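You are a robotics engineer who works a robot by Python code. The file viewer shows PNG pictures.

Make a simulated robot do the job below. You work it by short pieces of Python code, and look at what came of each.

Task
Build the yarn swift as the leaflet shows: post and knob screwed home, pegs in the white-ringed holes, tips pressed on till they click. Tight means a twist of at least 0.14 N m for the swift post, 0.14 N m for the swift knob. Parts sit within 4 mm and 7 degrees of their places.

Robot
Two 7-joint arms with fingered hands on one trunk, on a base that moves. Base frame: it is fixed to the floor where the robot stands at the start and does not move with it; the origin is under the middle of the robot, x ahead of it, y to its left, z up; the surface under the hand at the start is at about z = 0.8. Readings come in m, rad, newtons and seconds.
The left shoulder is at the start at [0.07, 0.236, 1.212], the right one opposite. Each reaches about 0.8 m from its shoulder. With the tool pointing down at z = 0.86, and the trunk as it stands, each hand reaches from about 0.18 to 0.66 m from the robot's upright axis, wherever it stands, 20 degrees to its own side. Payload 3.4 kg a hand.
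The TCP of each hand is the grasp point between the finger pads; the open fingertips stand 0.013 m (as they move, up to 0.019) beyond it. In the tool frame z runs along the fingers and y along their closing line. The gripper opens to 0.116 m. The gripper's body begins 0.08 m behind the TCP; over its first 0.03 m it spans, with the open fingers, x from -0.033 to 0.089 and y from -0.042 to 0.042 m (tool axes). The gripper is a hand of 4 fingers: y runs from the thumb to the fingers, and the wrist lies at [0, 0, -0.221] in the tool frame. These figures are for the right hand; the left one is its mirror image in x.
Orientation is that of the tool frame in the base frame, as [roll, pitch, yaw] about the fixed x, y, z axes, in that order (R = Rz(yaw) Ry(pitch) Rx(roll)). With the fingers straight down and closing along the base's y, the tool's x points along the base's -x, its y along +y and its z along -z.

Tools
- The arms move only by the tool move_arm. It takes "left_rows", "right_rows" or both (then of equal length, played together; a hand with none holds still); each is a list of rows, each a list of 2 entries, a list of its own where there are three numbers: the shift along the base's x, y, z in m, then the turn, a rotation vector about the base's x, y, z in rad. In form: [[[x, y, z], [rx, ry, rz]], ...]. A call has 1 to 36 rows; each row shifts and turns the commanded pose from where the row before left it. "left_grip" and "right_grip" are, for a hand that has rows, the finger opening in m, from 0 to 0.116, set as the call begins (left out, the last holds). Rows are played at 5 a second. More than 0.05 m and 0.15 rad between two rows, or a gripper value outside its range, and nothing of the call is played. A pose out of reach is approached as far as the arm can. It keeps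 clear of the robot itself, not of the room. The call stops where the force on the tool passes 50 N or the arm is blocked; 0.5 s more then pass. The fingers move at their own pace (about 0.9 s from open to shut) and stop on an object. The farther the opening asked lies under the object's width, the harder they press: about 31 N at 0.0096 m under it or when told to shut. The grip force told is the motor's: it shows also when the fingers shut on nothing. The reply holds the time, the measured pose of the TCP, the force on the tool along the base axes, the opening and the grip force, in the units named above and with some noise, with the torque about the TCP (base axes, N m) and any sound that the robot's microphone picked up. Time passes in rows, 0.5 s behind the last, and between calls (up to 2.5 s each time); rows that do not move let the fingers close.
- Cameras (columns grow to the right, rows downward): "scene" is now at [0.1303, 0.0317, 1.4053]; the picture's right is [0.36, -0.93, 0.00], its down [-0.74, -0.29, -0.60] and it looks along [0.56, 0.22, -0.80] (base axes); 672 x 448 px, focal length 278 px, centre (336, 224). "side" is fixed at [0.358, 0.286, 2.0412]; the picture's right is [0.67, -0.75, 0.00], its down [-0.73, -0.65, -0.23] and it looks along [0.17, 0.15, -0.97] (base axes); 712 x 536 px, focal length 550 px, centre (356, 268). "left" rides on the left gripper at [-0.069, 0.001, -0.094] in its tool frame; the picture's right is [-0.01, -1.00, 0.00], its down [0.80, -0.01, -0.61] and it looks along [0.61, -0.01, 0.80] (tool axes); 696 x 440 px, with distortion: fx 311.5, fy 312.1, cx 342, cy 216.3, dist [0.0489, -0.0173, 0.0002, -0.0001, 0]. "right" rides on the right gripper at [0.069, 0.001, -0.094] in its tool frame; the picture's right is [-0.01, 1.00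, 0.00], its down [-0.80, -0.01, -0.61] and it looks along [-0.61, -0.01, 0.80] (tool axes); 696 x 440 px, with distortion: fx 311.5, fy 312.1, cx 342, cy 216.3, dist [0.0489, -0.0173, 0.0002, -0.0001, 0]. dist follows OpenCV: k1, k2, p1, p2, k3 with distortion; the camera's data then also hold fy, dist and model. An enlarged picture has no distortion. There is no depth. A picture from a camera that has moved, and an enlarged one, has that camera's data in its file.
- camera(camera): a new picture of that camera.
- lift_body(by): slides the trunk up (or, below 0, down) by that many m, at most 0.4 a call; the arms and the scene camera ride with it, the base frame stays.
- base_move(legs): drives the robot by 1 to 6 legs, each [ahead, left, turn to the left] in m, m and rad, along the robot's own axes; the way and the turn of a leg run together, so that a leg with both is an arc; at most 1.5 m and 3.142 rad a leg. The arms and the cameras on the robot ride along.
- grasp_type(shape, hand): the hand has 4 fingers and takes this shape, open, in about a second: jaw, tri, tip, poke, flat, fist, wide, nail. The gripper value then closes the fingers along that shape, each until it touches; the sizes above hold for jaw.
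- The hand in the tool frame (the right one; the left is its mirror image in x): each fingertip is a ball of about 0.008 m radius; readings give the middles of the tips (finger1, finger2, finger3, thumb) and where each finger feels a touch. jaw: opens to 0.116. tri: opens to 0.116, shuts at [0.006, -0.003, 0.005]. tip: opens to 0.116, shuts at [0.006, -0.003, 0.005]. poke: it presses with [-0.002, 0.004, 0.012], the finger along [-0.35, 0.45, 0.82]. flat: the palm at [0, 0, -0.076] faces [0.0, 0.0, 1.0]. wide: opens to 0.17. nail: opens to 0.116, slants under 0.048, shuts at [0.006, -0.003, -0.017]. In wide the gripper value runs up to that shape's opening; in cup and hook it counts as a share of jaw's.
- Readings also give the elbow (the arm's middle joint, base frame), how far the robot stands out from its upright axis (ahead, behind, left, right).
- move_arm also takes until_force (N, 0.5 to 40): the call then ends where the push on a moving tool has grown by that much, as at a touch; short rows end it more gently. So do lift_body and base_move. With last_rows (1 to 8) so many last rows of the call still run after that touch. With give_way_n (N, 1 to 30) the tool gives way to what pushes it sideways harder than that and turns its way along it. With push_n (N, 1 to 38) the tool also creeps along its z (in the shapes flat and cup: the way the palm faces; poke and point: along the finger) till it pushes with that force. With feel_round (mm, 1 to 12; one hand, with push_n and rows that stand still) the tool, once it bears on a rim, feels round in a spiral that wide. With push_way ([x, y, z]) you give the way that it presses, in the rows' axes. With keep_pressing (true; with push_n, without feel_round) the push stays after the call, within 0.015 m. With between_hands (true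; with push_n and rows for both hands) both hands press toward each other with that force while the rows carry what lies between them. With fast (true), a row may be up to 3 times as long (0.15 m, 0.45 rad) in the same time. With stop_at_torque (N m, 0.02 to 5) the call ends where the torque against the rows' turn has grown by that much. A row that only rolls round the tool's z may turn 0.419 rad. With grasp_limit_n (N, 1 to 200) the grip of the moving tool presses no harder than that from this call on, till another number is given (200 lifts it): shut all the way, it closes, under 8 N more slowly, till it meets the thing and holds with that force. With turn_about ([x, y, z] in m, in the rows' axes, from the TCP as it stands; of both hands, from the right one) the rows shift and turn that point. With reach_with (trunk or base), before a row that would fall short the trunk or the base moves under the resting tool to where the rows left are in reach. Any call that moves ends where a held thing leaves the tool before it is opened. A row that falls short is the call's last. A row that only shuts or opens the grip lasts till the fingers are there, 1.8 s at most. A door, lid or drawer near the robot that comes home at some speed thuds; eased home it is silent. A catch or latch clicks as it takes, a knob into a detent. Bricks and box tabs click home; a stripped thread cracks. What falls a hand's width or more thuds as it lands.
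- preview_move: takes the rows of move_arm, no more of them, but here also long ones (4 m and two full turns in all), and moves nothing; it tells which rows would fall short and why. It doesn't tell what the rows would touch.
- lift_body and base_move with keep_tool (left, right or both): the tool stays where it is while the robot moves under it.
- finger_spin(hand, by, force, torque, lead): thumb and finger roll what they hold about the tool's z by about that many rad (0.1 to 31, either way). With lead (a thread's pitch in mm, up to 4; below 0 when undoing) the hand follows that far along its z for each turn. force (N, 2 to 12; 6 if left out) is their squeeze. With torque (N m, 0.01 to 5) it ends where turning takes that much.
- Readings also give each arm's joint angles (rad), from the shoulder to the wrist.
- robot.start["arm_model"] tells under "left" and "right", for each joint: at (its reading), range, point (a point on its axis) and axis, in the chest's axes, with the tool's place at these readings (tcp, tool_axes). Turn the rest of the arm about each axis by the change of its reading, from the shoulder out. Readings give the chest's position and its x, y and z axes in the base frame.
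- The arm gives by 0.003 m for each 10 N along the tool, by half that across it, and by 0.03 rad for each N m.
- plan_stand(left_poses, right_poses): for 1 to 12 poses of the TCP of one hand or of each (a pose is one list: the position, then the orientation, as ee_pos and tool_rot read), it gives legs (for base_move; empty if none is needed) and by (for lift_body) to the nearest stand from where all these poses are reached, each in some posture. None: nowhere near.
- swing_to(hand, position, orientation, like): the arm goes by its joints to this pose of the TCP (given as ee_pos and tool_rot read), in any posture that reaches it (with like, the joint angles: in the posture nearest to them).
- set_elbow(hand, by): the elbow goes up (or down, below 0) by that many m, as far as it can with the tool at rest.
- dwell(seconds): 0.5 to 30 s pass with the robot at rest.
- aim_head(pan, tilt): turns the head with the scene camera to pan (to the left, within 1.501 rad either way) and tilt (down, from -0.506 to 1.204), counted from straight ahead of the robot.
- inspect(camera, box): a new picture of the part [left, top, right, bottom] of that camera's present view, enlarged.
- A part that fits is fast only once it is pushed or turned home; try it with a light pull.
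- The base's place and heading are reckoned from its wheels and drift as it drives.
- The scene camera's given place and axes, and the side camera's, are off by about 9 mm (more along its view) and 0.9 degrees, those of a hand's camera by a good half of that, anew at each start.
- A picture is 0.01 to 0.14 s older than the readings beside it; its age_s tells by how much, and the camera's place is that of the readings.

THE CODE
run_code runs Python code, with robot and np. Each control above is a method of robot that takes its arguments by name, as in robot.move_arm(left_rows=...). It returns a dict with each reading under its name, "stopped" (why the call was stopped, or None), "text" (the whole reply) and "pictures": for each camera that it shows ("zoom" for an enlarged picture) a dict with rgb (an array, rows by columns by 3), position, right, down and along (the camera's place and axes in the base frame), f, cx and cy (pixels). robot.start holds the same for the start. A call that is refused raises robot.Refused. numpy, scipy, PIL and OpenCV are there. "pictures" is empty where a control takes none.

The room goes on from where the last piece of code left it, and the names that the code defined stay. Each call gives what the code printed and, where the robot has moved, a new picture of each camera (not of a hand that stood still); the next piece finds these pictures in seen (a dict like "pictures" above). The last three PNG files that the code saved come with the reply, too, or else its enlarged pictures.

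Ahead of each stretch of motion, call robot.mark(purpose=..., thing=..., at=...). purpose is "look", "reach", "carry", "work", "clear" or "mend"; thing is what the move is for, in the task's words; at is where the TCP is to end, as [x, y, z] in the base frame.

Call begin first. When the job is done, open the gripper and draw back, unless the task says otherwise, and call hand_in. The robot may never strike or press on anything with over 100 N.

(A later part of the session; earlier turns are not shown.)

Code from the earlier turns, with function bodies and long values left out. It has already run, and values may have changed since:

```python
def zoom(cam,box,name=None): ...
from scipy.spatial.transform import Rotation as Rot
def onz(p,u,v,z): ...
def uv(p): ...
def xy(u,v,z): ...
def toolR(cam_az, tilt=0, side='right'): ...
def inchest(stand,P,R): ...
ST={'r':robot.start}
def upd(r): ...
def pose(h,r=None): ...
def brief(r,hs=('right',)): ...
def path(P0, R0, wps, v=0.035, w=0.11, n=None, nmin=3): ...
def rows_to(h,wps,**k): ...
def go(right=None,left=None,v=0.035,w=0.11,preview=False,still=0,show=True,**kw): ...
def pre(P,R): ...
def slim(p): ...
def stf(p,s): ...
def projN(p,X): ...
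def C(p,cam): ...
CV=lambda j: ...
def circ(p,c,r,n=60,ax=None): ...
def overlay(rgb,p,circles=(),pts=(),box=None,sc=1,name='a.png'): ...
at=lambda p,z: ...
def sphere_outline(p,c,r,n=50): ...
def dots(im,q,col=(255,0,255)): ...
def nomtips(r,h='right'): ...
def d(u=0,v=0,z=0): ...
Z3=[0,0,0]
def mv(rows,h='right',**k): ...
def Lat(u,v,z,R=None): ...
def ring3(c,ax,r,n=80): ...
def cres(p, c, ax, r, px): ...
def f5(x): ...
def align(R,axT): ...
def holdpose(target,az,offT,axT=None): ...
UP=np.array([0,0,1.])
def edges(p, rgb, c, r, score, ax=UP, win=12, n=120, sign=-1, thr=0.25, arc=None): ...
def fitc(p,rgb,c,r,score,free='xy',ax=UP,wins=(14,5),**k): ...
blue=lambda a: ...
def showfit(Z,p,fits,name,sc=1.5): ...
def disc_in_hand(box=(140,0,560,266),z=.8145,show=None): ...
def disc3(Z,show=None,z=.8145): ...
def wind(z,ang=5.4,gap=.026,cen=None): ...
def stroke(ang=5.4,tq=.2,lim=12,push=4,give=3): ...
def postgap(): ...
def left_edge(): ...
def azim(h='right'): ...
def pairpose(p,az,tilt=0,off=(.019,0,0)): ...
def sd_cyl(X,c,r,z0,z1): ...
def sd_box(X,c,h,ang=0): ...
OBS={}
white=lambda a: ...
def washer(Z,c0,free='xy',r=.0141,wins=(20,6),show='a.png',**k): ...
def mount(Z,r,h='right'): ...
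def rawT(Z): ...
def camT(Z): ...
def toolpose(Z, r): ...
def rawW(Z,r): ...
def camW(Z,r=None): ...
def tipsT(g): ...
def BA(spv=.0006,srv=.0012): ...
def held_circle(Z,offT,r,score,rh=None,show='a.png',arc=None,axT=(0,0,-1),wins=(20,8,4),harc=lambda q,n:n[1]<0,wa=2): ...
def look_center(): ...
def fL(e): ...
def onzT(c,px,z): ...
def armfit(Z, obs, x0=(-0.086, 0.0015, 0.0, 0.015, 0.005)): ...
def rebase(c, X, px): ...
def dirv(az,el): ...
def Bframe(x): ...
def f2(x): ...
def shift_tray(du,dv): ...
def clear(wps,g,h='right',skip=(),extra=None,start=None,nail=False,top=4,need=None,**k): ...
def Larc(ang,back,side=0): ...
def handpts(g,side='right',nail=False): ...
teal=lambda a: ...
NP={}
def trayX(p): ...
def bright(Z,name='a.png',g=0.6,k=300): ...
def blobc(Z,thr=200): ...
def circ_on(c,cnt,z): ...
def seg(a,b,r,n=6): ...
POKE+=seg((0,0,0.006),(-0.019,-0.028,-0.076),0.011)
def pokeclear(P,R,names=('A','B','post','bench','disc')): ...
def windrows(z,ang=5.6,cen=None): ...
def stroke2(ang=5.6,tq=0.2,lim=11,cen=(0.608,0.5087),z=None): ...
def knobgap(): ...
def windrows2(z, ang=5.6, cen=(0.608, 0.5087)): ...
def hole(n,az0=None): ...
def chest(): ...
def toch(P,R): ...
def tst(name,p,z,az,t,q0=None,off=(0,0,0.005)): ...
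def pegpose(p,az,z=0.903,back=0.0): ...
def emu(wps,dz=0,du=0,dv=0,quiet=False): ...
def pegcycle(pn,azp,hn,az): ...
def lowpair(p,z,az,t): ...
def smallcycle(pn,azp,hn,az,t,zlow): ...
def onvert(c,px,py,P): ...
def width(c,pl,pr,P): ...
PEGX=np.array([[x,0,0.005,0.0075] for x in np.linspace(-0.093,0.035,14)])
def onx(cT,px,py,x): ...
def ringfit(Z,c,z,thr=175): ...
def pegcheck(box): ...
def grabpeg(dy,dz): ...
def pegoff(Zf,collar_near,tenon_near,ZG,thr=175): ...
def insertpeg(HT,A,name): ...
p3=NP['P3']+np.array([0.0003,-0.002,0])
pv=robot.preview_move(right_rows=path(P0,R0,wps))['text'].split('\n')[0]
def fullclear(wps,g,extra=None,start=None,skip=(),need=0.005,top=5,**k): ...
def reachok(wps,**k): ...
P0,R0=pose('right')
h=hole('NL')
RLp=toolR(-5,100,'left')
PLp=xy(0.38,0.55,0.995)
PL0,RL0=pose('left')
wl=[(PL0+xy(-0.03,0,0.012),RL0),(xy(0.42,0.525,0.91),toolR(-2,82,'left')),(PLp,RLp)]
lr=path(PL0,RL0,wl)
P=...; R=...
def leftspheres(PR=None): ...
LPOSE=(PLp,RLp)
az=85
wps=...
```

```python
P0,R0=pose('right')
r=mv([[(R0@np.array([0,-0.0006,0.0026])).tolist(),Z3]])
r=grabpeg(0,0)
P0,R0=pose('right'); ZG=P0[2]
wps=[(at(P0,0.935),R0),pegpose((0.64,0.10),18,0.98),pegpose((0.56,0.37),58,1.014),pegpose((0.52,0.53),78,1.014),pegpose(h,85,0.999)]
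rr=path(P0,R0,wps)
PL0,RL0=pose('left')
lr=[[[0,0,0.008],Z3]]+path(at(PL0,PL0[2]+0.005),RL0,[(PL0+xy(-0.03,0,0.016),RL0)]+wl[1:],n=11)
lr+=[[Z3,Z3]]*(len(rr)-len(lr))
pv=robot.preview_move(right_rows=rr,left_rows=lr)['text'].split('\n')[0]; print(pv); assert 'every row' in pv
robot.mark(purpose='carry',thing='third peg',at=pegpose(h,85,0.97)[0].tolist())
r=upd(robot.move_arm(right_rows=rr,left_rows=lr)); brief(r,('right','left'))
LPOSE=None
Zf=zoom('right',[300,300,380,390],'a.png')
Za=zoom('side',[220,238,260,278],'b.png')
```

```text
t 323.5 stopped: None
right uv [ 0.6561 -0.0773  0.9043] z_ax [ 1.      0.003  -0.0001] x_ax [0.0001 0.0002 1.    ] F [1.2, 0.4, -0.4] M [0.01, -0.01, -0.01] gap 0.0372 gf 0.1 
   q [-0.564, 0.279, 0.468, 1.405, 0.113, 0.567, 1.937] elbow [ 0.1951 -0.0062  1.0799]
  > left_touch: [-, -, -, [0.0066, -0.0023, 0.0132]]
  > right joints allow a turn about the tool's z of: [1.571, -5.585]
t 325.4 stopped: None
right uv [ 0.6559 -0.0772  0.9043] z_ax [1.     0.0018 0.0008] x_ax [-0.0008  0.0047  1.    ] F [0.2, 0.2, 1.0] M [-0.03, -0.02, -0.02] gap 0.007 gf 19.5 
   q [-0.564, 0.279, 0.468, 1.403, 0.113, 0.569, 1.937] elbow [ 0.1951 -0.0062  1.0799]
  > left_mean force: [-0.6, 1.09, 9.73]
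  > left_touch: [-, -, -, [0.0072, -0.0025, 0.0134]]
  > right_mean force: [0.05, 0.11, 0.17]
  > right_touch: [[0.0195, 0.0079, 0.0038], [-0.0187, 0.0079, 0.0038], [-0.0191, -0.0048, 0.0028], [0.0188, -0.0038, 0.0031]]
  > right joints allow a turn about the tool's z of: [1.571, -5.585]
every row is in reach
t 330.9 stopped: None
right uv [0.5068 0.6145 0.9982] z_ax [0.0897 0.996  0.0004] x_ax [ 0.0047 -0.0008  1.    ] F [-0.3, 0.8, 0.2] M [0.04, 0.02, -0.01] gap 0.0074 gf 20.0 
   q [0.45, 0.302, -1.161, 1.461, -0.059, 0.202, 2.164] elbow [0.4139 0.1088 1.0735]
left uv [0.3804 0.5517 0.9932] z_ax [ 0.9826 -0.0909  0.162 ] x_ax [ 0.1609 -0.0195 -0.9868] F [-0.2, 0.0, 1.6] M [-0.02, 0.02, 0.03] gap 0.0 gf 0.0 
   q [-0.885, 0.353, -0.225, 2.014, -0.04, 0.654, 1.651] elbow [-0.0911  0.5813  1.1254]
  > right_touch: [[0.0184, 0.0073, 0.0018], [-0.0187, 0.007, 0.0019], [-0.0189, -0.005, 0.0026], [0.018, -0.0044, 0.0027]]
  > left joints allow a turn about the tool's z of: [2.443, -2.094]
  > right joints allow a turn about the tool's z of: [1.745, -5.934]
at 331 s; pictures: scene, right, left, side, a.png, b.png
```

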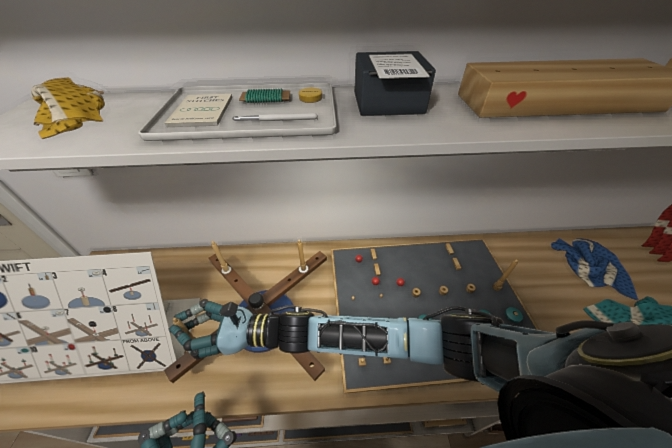

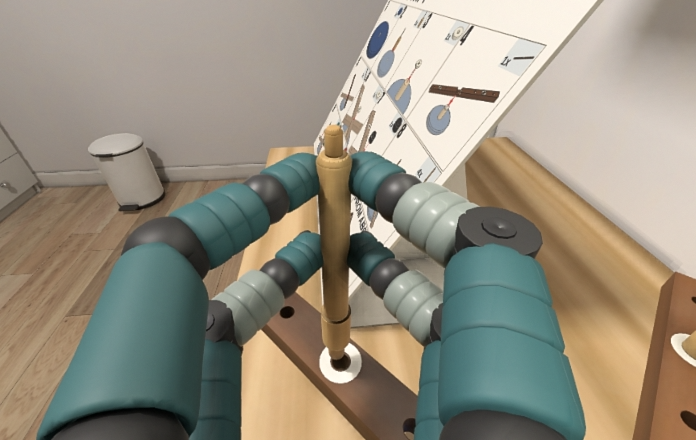

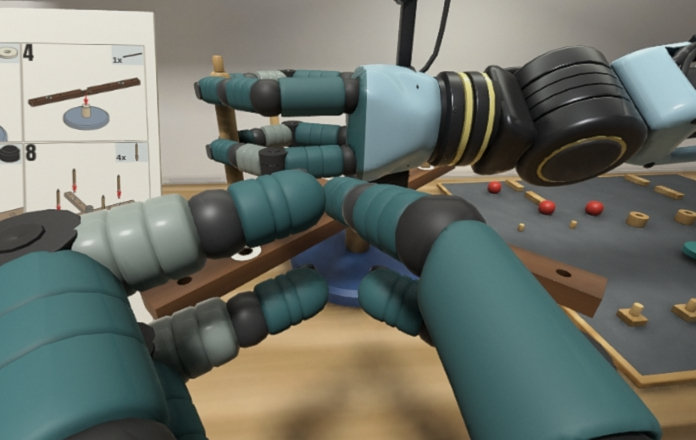

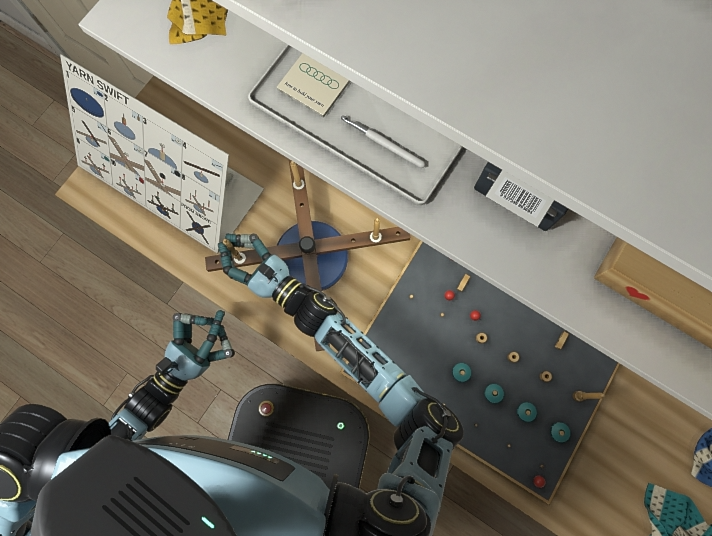

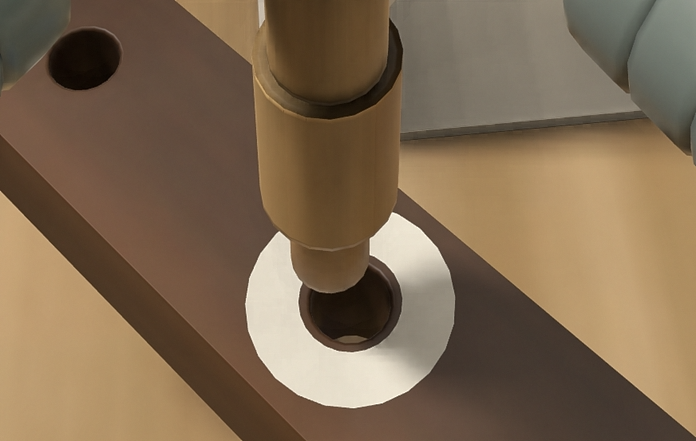

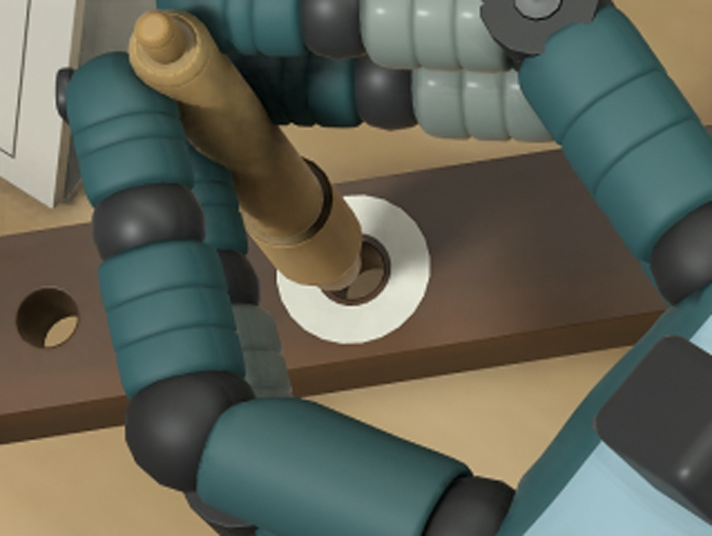

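```python
HT,A,B=pegoff(Zf,(329,249),(330,293),ZG,thr=150)
assert np.linalg.norm(HT[1:]-A[1:])<0.004
r,Zf2=insertpeg(HT,A,'third peg')
```

```text
hole [0.5074 0.619  0.8912] in tool [-0.107   0.0007  0.0045] collar [-0.0816 -0.0001  0.0038] tenon [-0.0951 -0.0003  0.0033]
t 333.6 stopped: None
right uv [0.5084 0.6137 0.9724] z_ax [ 0.0857  0.9963 -0.0001] x_ax [ 0.0058 -0.0004  1.    ] F [-0.5, 0.8, 1.0] M [-0.02, 0.05, -0.01] gap 0.0071 gf 20.2 
   q [0.429, 0.265, -1.154, 1.353, -0.059, 0.284, 2.133] elbow [0.4043 0.1169 1.0685]
  > right_touch: [[0.0189, 0.0082, 0.0014], [-0.0191, 0.0065, 0.0025], [-0.0194, -0.0052, 0.0034], [0.0185, -0.004, 0.0029]]
  > right joints allow a turn about the tool's z of: [1.571, -5.934]
at 334 s; pictures: scene, right, side, a.png
```

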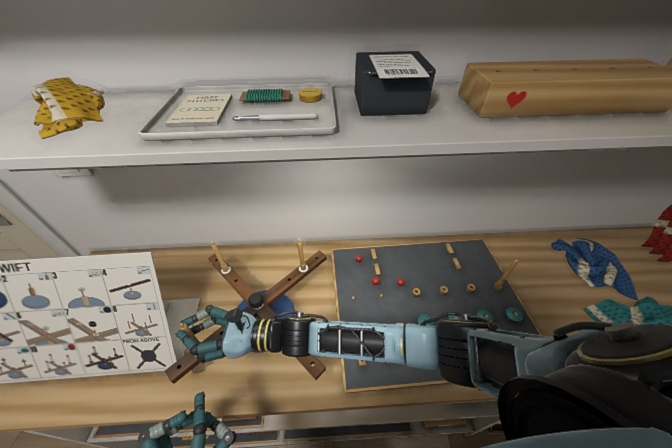

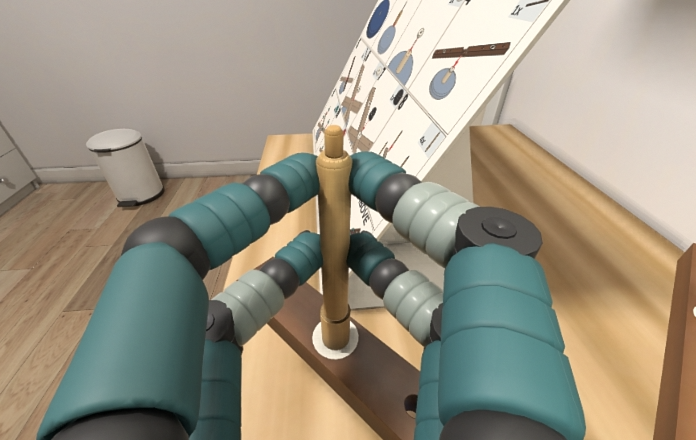

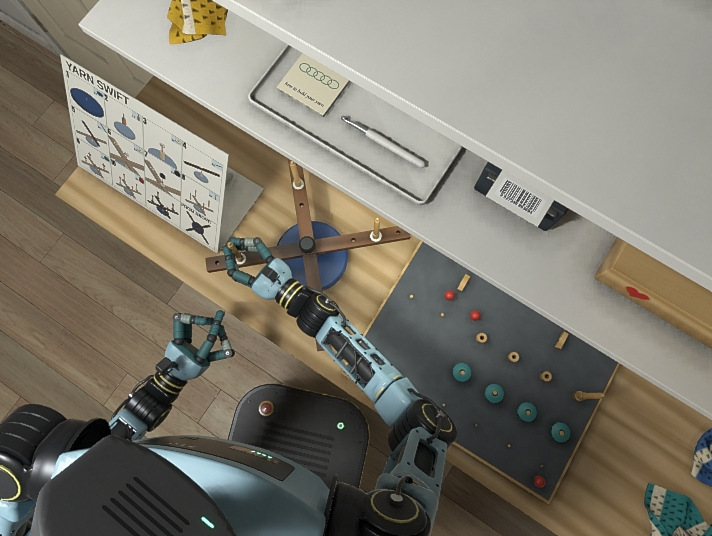

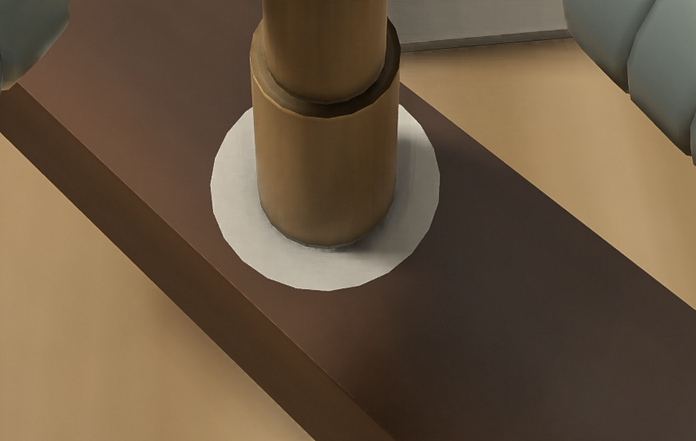

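```python
robot.mark(purpose='clear',thing='third peg',at=pegpose(h,85,0.98,0.04)[0].tolist())
r=mv([[Z3,Z3]],right_grip=0.036)
OBS['pNL']=('c',(0.5074,0.619),0.0075,0.88,1.01)
P0,R0=pose('right'); p4=NP['P4']+np.array([0.0012,-0.0018,0])
wps=[(P0+R0@np.array([0.006,0,-0.04]),R0),pegpose((0.555,0.36),58,0.98),pegpose((0.60,0.08),15,0.935),pegpose((0.61,-0.08),0,0.915),pegpose(p4,-5,0.905,0.04),pegpose(p4,-5,0.904)]
fullclear(wps,0.036)
assert reachok(wps)
robot.mark(purpose='reach',thing='fourth peg',at=wps[-1][0].tolist())
r=go(right=wps)
Zt,Za=pegcheck([565,365,625,415])
```

```text
t 334.8 stopped: None
right uv [0.5068 0.6138 0.9722] z_ax [ 0.0847  0.9964 -0.0005] x_ax [ 0.0058 -0.      1.    ] F [1.1, -0.5, 0.4] M [-0.01, -0.03, -0.02] gap 0.038 gf 0.0 
   q [0.431, 0.267, -1.154, 1.351, -0.061, 0.286, 2.133] elbow [0.4044 0.1164 1.0705]
  > left_mean force: [-0.02, -0.06, 0.01]
  > right_mean force: [-0.38, 0.26, -0.1]
  > right joints allow a turn about the tool's z of: [1.571, -5.934]
26 rows; reach 0.365-0.506 [('P4', 9, 'tip', 26), ('pNL', 10, 'tip', 1), ('pinG4', 18, 'box', 26), ('G4', 20, 'box', 26), ('T4', 25, 'box', 24)]
every row is in reach
t 341.3 stopped: None
right uv [ 0.6571 -0.1571  0.9028] z_ax [ 0.9959 -0.0901  0.0026] x_ax [-0.0024  0.0014  1.    ] F [-0.1, -0.2, 0.5] M [0.02, 0.0, -0.04] gap 0.0382 gf 0.1 
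   q [-0.557, 0.433, 0.464, 1.215, 0.318, 0.642, 1.911] elbow [ 0.2188 -0.0393  1.0931]
  > right joints allow a turn about the tool's z of: [1.396, -5.585]
at 341 s; pictures: scene, right, side, a.png, b.png
```

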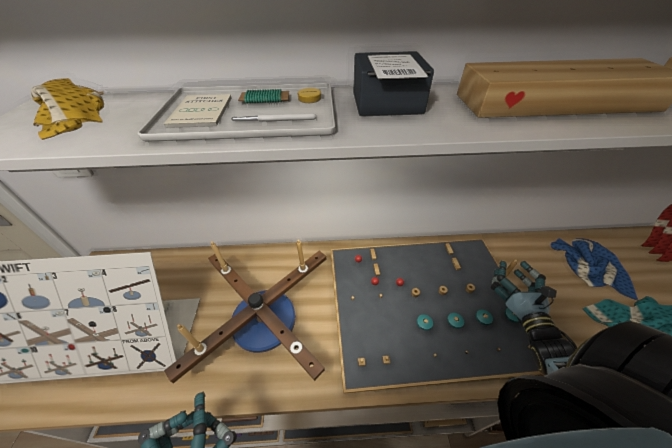

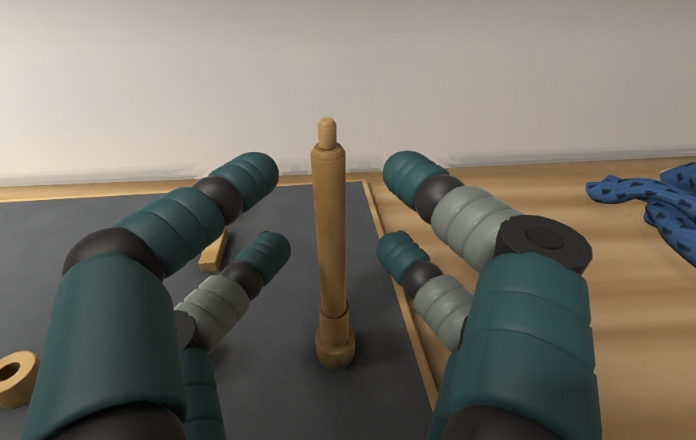

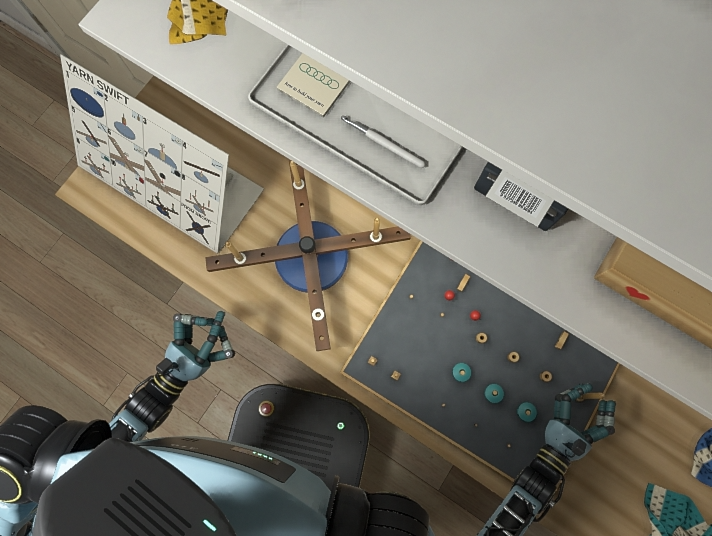

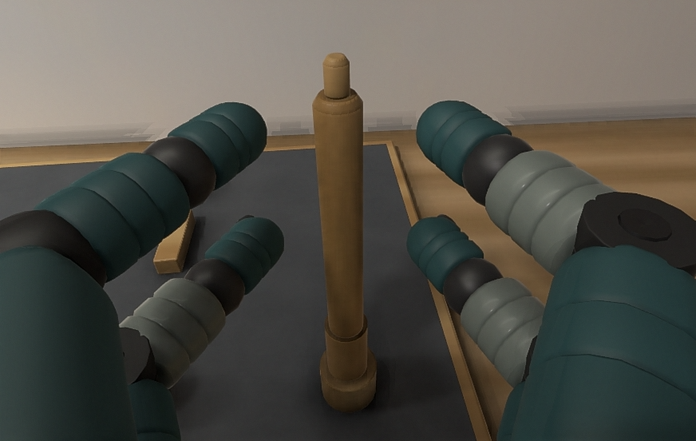

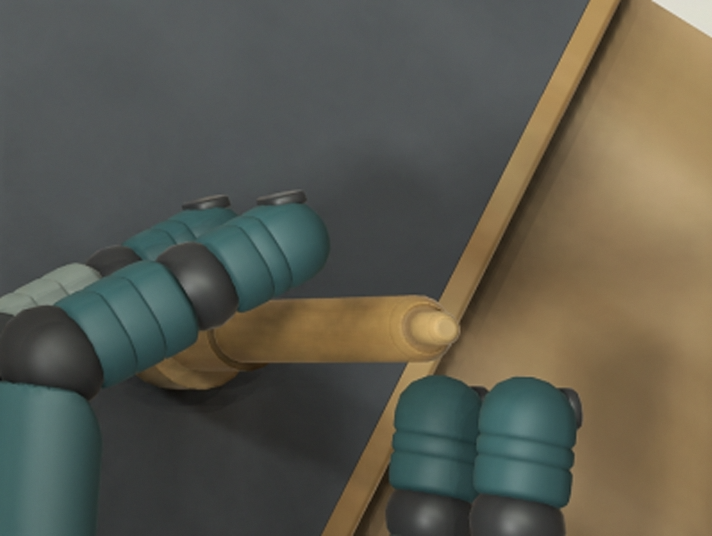

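```python
r=grabpeg(-0.0005,0.0003)
OBS.pop('P4'); P0,R0=pose('right'); ZG=P0[2]; h=hole('NR')
wps=[(at(P0,0.935),R0),pegpose((0.635,0.02),15,0.965),pegpose((0.565,0.27),52,1.005),pegpose(h,78,0.999)]
fullclear(wps[1:],0.01,PEGX,start=wps[0])
fullclear([pegpose(h,78,0.966),pegpose(h,78,0.98,0.035)],0.036,start=wps[-1])
assert reachok(wps+[pegpose(h,78,0.966),pegpose(h,78,0.98,0.035)])
robot.mark(purpose='carry',thing='fourth peg',at=pegpose(h,78,0.97)[0].tolist())
r=go(right=wps)
Zf=zoom('right',[300,300,380,390],'a.png')
Za=zoom('side',[298,295,338,335],'b.png')
```

```text
t 343.5 stopped: None
right uv [ 0.6597 -0.1564  0.9025] z_ax [ 0.9959 -0.0901  0.0035] x_ax [-0.0034  0.0017  1.    ] F [0.3, -0.4, 0.5] M [0.01, 0.03, -0.01] gap 0.0108 gf 20.0 
   q [-0.555, 0.433, 0.464, 1.216, 0.318, 0.641, 1.911] elbow [ 0.2175 -0.0409  1.0914]
  > left_mean force: [-0.09, 0.19, 0.06]
  > right_mean force: [0.07, -0.26, -0.18]
  > right_touch: [[0.0191, 0.0055, 0.0042], [-0.0192, 0.0064, 0.0037], [-0.0192, -0.0061, 0.004], [0.0188, -0.0061, 0.0026]]
  > right joints allow a turn about the tool's z of: [1.396, -5.585]
19 rows; reach 0.344-0.480 [('B', 10, 'held', 19), ('cupP4', 12, 'held', 1), ('cupP3', 23, 'held', 3), ('tray', 28, 'held', 1), ('bench', 35, 'held', 1)]
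5 rows; reach 0.371-0.393 [('B', 47, 'box', 2), ('q1', 76, 'box', 3), ('q2', 93, 'box', 4), ('tray', 96, 'box', 3), ('bench', 103, 'box', 3)]
every row is in reach
t 348.2 stopped: None
right uv [0.4959 0.4018 1.001 ] z_ax [ 0.2122  0.9772 -0.0036] x_ax [0.002  0.0032 1.    ] F [-0.4, 0.4, -1.1] M [0.01, -0.03, 0.0] gap 0.0108 gf 19.7 
   q [-0.176, 0.852, -0.712, 1.995, -0.066, 0.344, 2.096] elbow [ 0.3265 -0.0703  1.1158]
  > right_touch: [[0.0185, 0.0063, 0.0042], [-0.0185, 0.006, 0.0038], [-0.0189, -0.0064, 0.0043], [0.0193, -0.0056, 0.0027]]
  > right joints allow a turn about the tool's z of: [1.745, -5.934]
at 348 s; pictures: scene, right, side, a.png, b.png
```

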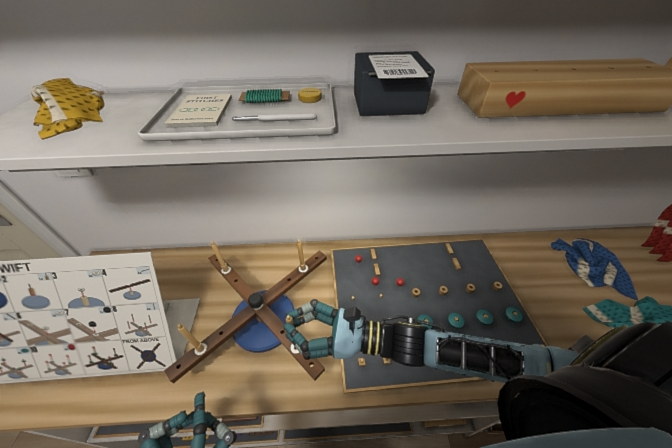

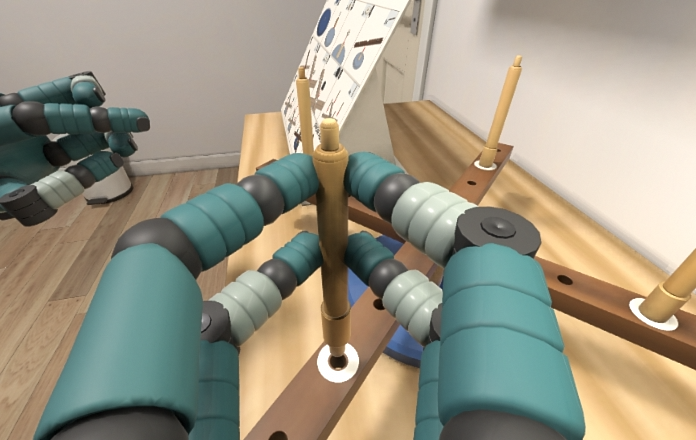

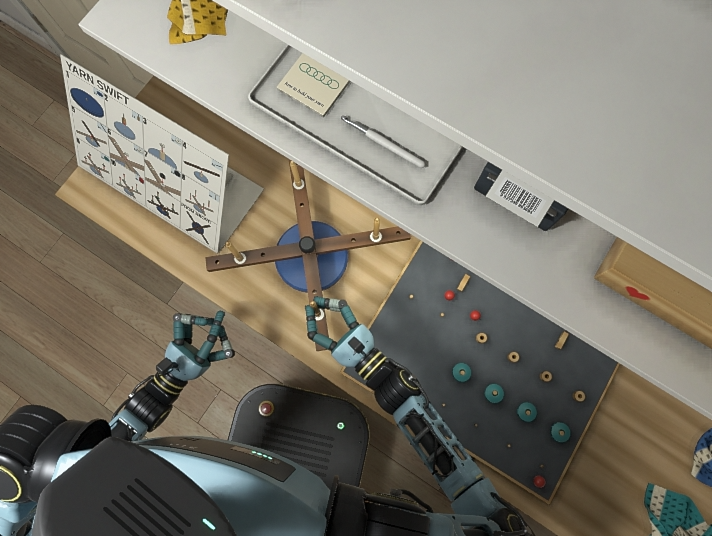

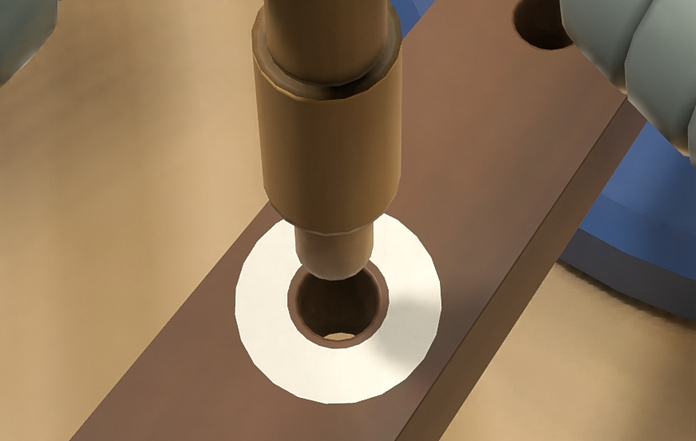

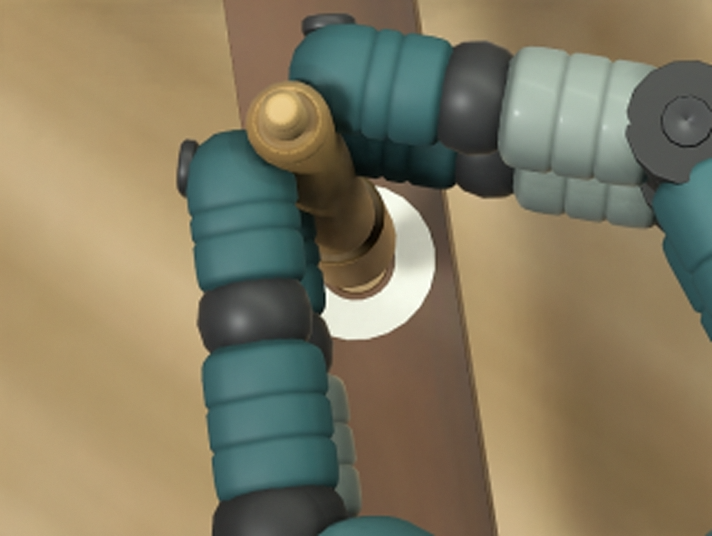

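```python
HT,A,B=pegoff(Zf,(333,235),(334,280),ZG,thr=170)
assert np.linalg.norm(HT[1:]-A[1:])<0.004
r,Zf2=insertpeg(HT,A,'fourth peg')
Zl=zoom('left',[0,130,170,300],'b.png')
Zs=zoom('scene',[0,300,180,385],'c.png')
```

```text
hole [0.497  0.4077 0.8905] in tool [-0.1104 -0.      0.0065] collar [-0.0798  0.0003  0.0044] tenon [-0.0933  0.0001  0.0038]
t 350.3 stopped: None
right uv [0.4948 0.4043 0.9677] z_ax [ 0.2092  0.9779 -0.0025] x_ax [0.0017 0.0022 1.    ] F [-0.4, -0.7, 0.6] M [0.02, 0.03, -0.05] gap 0.0108 gf 19.5 
   q [-0.15, 0.787, -0.754, 1.862, -0.08, 0.422, 2.066] elbow [ 0.3285 -0.0577  1.1044]
  > right_touch: [[0.0188, 0.0064, 0.004], [-0.0182, 0.0064, 0.0038], [-0.0187, -0.0067, 0.004], [0.0195, -0.0062, 0.0027]]
  > right joints allow a turn about the tool's z of: [1.745, -5.934]
at 351 s; pictures: scene, right, side, a.png, b.png, c.png
```

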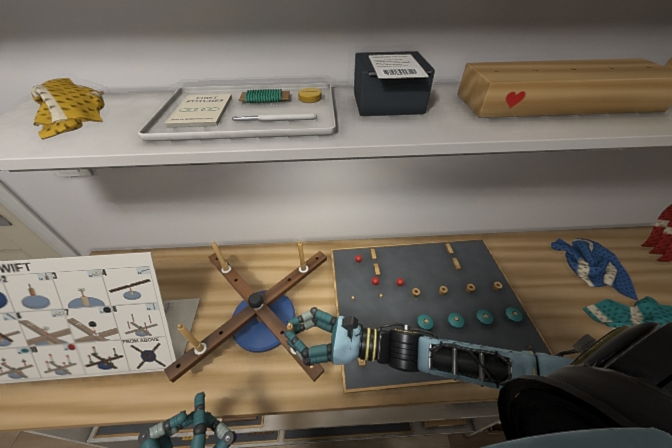

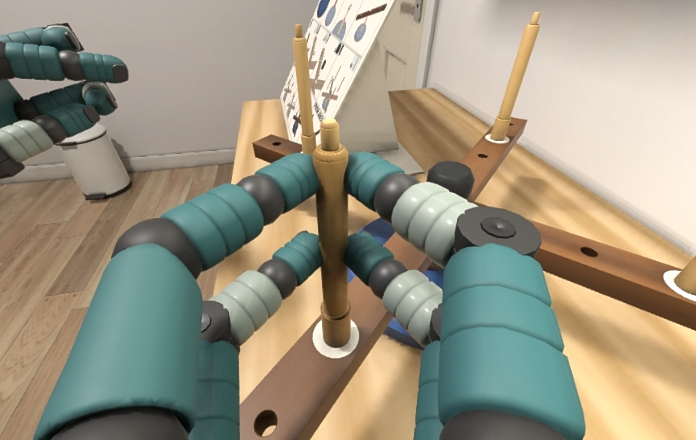

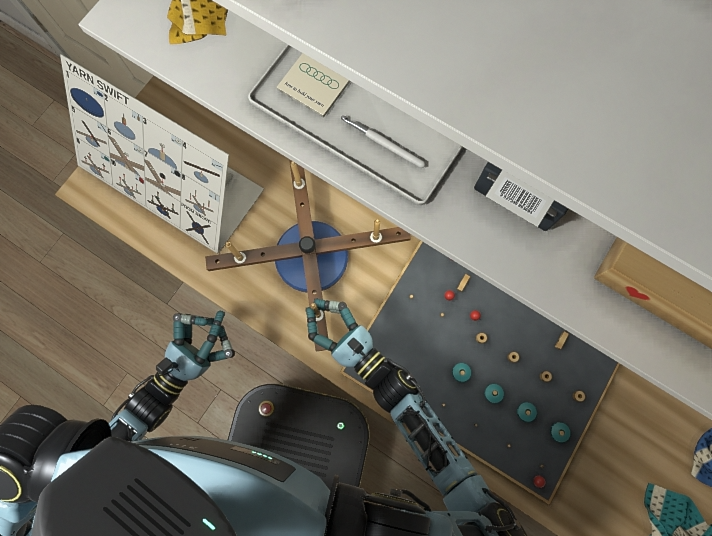

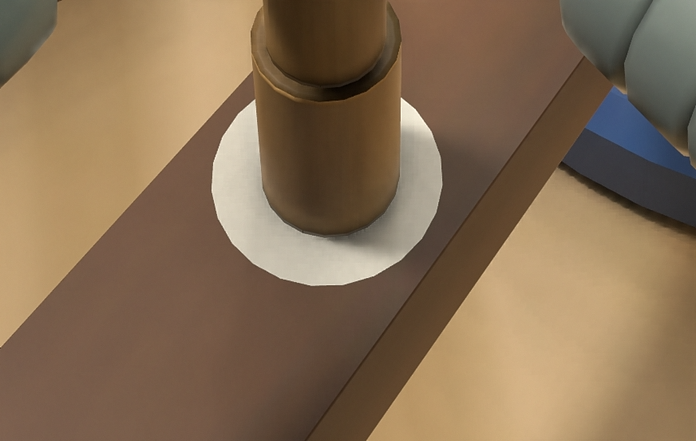

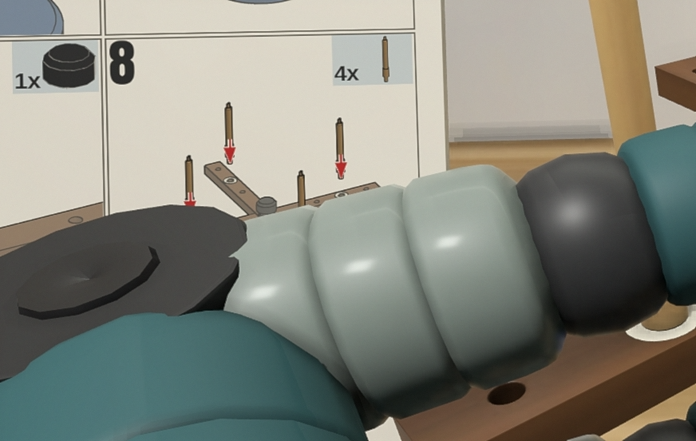

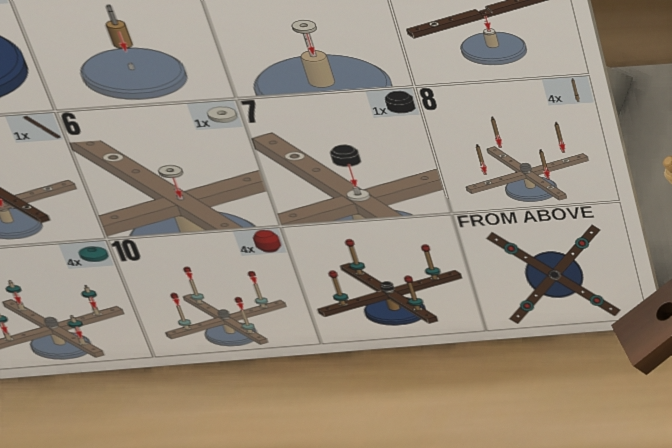

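```python
Zs=zoom('scene',[405,300,477,340],'a.png')
Zl=zoom('left',[650,215,696,275],'b.png')
Za=zoom('side',[540,410,585,455],'c.png')
```

```text
at 351 s; pictures: a.png, b.png, c.png
```

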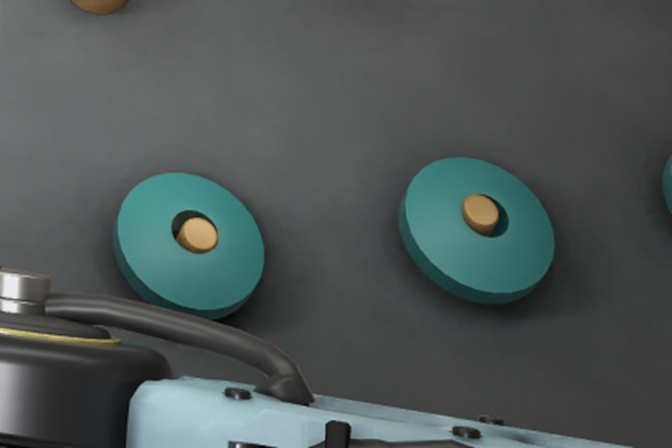

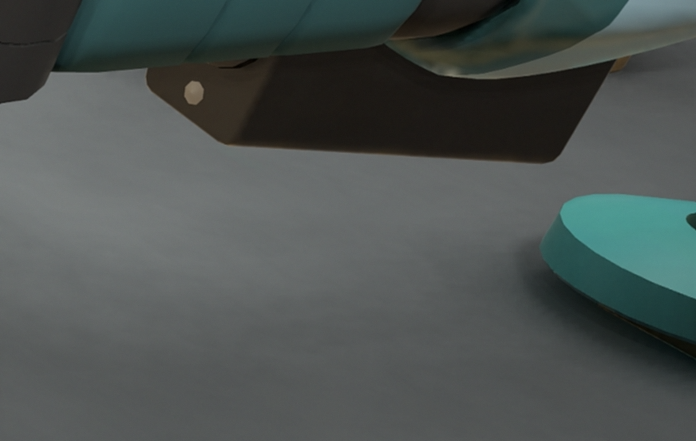

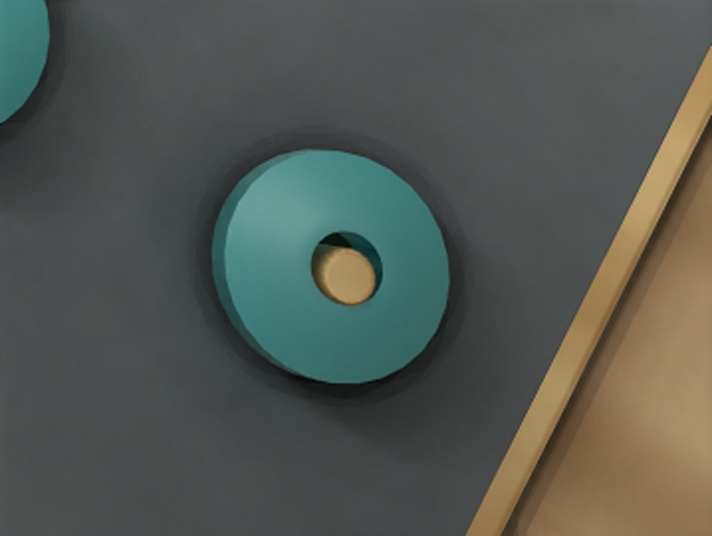

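```python
robot.mark(purpose='clear',thing='fourth peg',at=pegpose(h,78,0.975,0.04)[0].tolist())
r=mv([[Z3,Z3]],right_grip=0.036)
OBS['pNR']=('c',(0.497,0.4077),0.0075,0.88,1.01)
TL=47
P0,R0=pose('right'); g=NP['G1']
wps=[(P0+R0@np.array([0.003,0,-0.04]),R0),lowpair((0.53,0.24),0.93,52,72),lowpair(g,0.875,18,TL+2),lowpair(g,0.845,15,TL)]
fullclear(wps,0.054)
fullclear([lowpair(g,0.818,15,TL)],0.054,start=wps[-1],need=None)
assert reachok(wps+[lowpair(g,0.818,15,TL)])
robot.mark(purpose='reach',thing='first green ring',at=lowpair(g,0.818,15,TL)[0].tolist())
r=go(right=wps,right_grip=0.054)
Zg=zoom('right',[250,170,420,330],'a.png')
```

```text
t 353.0 stopped: None
right uv [0.4956 0.4055 0.9682] z_ax [ 0.2102  0.9777 -0.0034] x_ax [0.0024 0.003  1.    ] F [-0.3, -0.4, -0.8] M [-0.01, 0.0, 0.01] gap 0.0362 gf 0.0 
   q [-0.154, 0.791, -0.75, 1.866, -0.08, 0.421, 2.066] elbow [ 0.3257 -0.0573  1.1042]
  > left_mean force: [-0.02, -0.05, 0.04]
  > right_mean force: [-0.16, -0.17, 0.16]
  > right joints allow a turn about the tool's z of: [1.745, -5.934]
16 rows; reach 0.313-0.391 [('pNR', 18, 'tip', 1), ('G1', 21, 'tip', 16), ('pinG1', 27, 'tip', 16), ('G2', 28, 'tip', 16), ('tray', 30, 'tip', 16)]
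3 rows; reach 0.342-0.364 [('tray', 3, 'tip', 3), ('G1', 6, 'tip', 3), ('G2', 8, 'finger', 3), ('bench', 10, 'tip', 3), ('pinG2', 13, 'knuckle', 3)]
every row is in reach
t 356.7 stopped: None
right uv [0.5756 0.0833 0.8619] z_ax [ 0.7069  0.192  -0.6808] x_ax [0.6571 0.1779 0.7325] F [0.4, -0.2, 0.5] M [-0.01, -0.04, 0.03] gap 0.0539 gf 0.1 
   q [-0.89, 0.513, 0.183, 2.091, 0.14, -0.433, 2.032] elbow [ 0.1669 -0.0712  1.1384]
  > right joints allow a turn about the tool's z of: [2.094, -6.283]
at 357 s; pictures: scene, right, side, a.png
```

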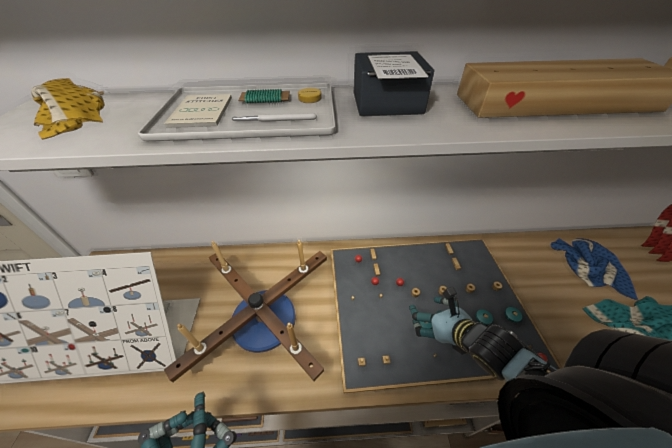

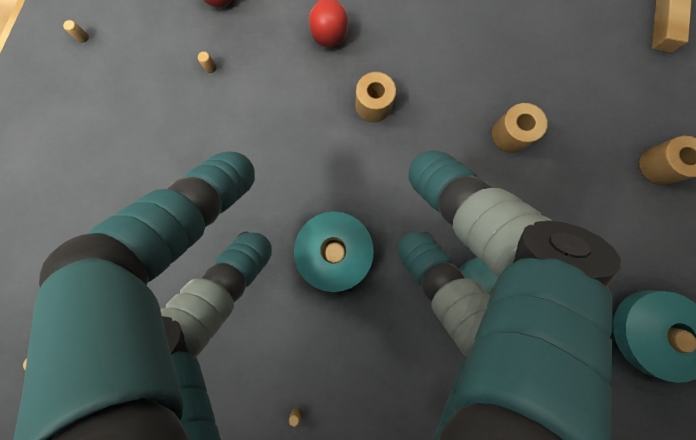

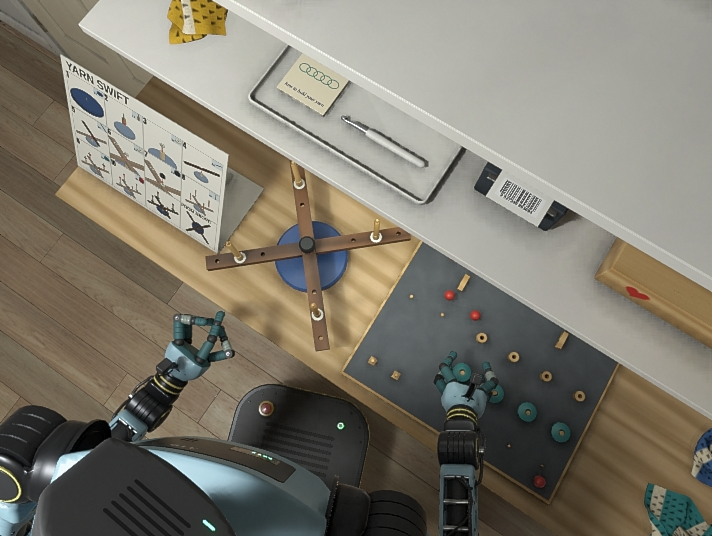

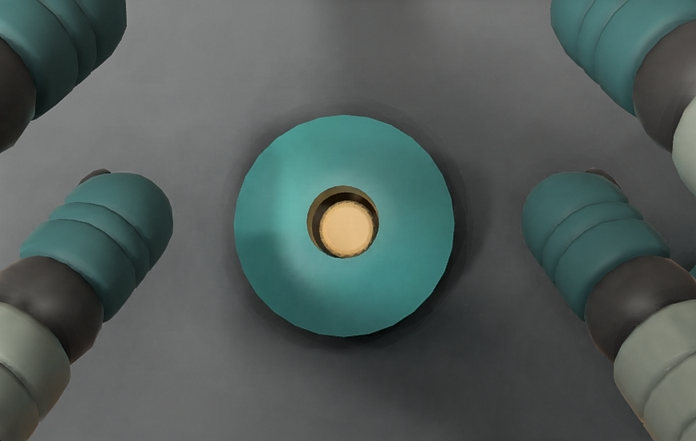

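```python
c=camW(Zg); cT=camT(Zg)
for z in (0.816,0.819,0.822):
    f=fitc(c,Zg['rgb'],onz(c,344,226,z),0.02,teal,free='xyr'); print(z,np.round(uv(f[0]),4),round(f[1],5),'hole r',round(np.linalg.norm(onz(c,307,222,z+0.005)-onz(c,380,222,z+0.005))/2,5))
Z3g=zoom('right',[600,280,696,392],'a.png')
Za=zoom('side',[505,390,550,435],'b.png')
Zl=zoom('left',[640,215,696,275],'c.png')
```

```text
0.816 [0.5688 0.0826 0.816 ] 0.02075 hole r 0.00667
0.819 [0.5686 0.0824 0.819 ] 0.02037 hole r 0.00655
0.822 [0.5685 0.0823 0.822 ] 0.01999 hole r 0.00642
at 357 s; pictures: a.png, b.png, c.png
```

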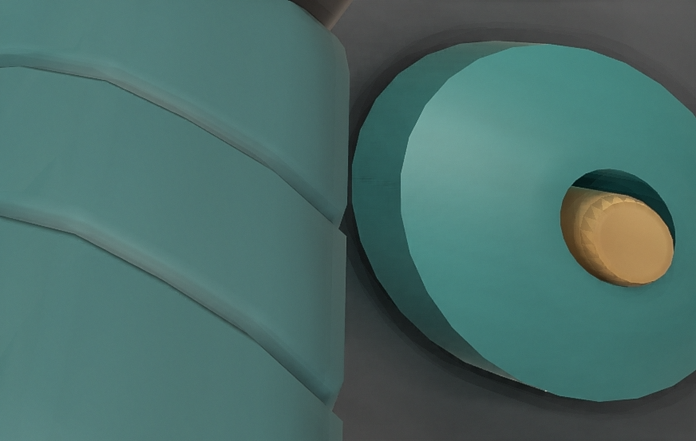

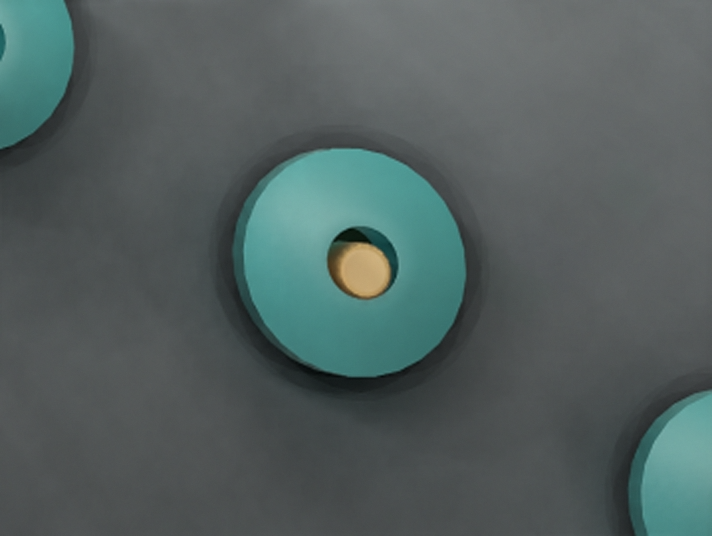

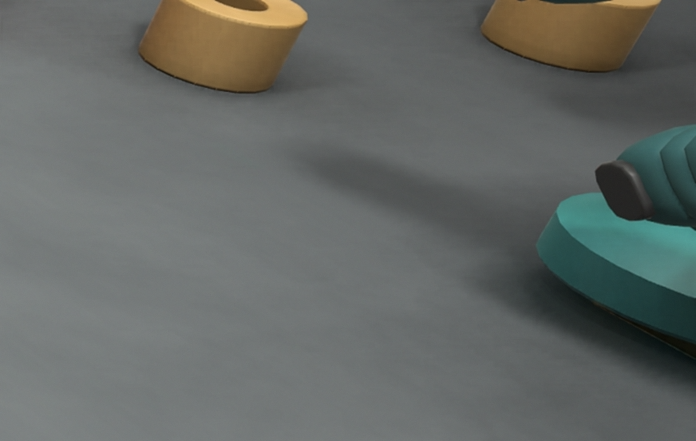

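```python
c3=camW(Z3g)
for z in (0.824,0.827,0.830):
    a,b=onz(c,348,229,z),onz(c3,633,243,z); print('pin top',z,np.linalg.norm(a-b).round(4),np.round(uv(a),4),np.round(uv(b),4))
topP=[(401,180),(410,140),(430,102),(470,63),(410,243),(432,292),(490,358),(545,392),(600,401),(660,393),(600,52),(670,85)]
botP=[(352,170),(358,130),(375,95),(400,68),(440,48),(360,238),(385,290),(420,330),(465,363)]
from scipy.optimize import least_squares
for zt in (0.817,0.819,0.821,0.823):
    X=np.array([onz(c3,*p,zt)[:2] for p in topP]); s=least_squares(lambda a:np.linalg.norm(X-a[:2],axis=1)-a[2],np.r_[X.mean(0),0.02]).x
    zb=least_squares(lambda z:[np.linalg.norm(onz(c3,*p,z[0])[:2]-s[:2])-s[2] for p in botP],[zt-0.005],diff_step=1e-4).x[0]
    hc=least_squares(lambda z:onz(c3,618,228,z[0])[:2]-s[:2],[zt+0.003],diff_step=1e-4).x[0]
    print(zt,np.round(uv(np.r_[s[:2],zt]),4),round(s[2],5),'bottom',round(zb,4),'hole top',round(hc,4))
ca=C(Za,'side'); print('side: ring top centre',[np.round(uv(onz(ca,355,262,z)),4) for z in (0.82,)],'pin',np.round(uv(onz(ca,364,270,0.827)),4), 'diam',np.linalg.norm(onz(ca,355,148,0.82)-onz(ca,358,377,0.82)))
```

```text
pin top 0.824 0.1643 [0.5676 0.0811 0.824 ] [ 0.5709 -0.0831  0.824 ]
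pin top 0.827 0.1611 [0.5675 0.081  0.827 ] [ 0.5708 -0.0801  0.827 ]
pin top 0.83 0.1579 [0.5673 0.0808 0.83  ] [ 0.5706 -0.0771  0.83  ]
0.817 [ 0.5726 -0.0835  0.817 ] 0.02078 bottom 0.8092 hole top 0.8218
0.819 [ 0.5724 -0.0816  0.819 ] 0.02052 bottom 0.8113 hole top 0.8237
0.821 [ 0.5723 -0.0797  0.821 ] 0.02027 bottom 0.8134 hole top 0.8257
0.823 [ 0.5721 -0.0777  0.823 ] 0.02001 bottom 0.8155 hole top 0.8276
side: ring top centre [array([ 0.5712, -0.0783,  0.82  ])] pin [ 0.5699 -0.0785  0.827 ] diam 0.0400751993790335
at 357 s; pictures: none, as the robot has not moved
```

```python
r=go(right=[lowpair((0.5685,0.0823),0.8185,15,TL)],v=0.012)
def ringcheck(name='a.png'):
    Zg=zoom('right',[250,170,420,330],name); P0,R0=pose('right'); cT=camT(Zg); up=R0.T@np.array([0,0,1.])
    return Zg
Zg=ringcheck(); print(r['right_fingertips'])
cT=camT(Zg); print(np.round(projN(cT,np.array([[-0.019,0,0.005]])+0.0035*(pose('right')[1].T@UP)),1))
```

```text
t 358.0 stopped: None
right uv [0.5776 0.0841 0.8378] z_ax [ 0.707   0.1864 -0.6822] x_ax [0.6596 0.1743 0.7311] F [-0.4, 0.2, -0.2] M [-0.01, -0.02, -0.03] gap 0.0539 gf 0.1 
   q [-0.826, 0.475, 0.14, 1.993, 0.115, -0.391, 2.012] elbow [ 0.1724 -0.0606  1.1263]
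  > right joints allow a turn about the tool's z of: [2.094, -6.283]
[[0.0192, 0.0355, 0.004], [-0.0196, 0.0348, 0.0033], [-0.0194, -0.0336, 0.0038], [0.0194, -0.0348, 0.0041]]
[[343.6 224.6]]
at 358 s; pictures: scene, right, side, a.png
```

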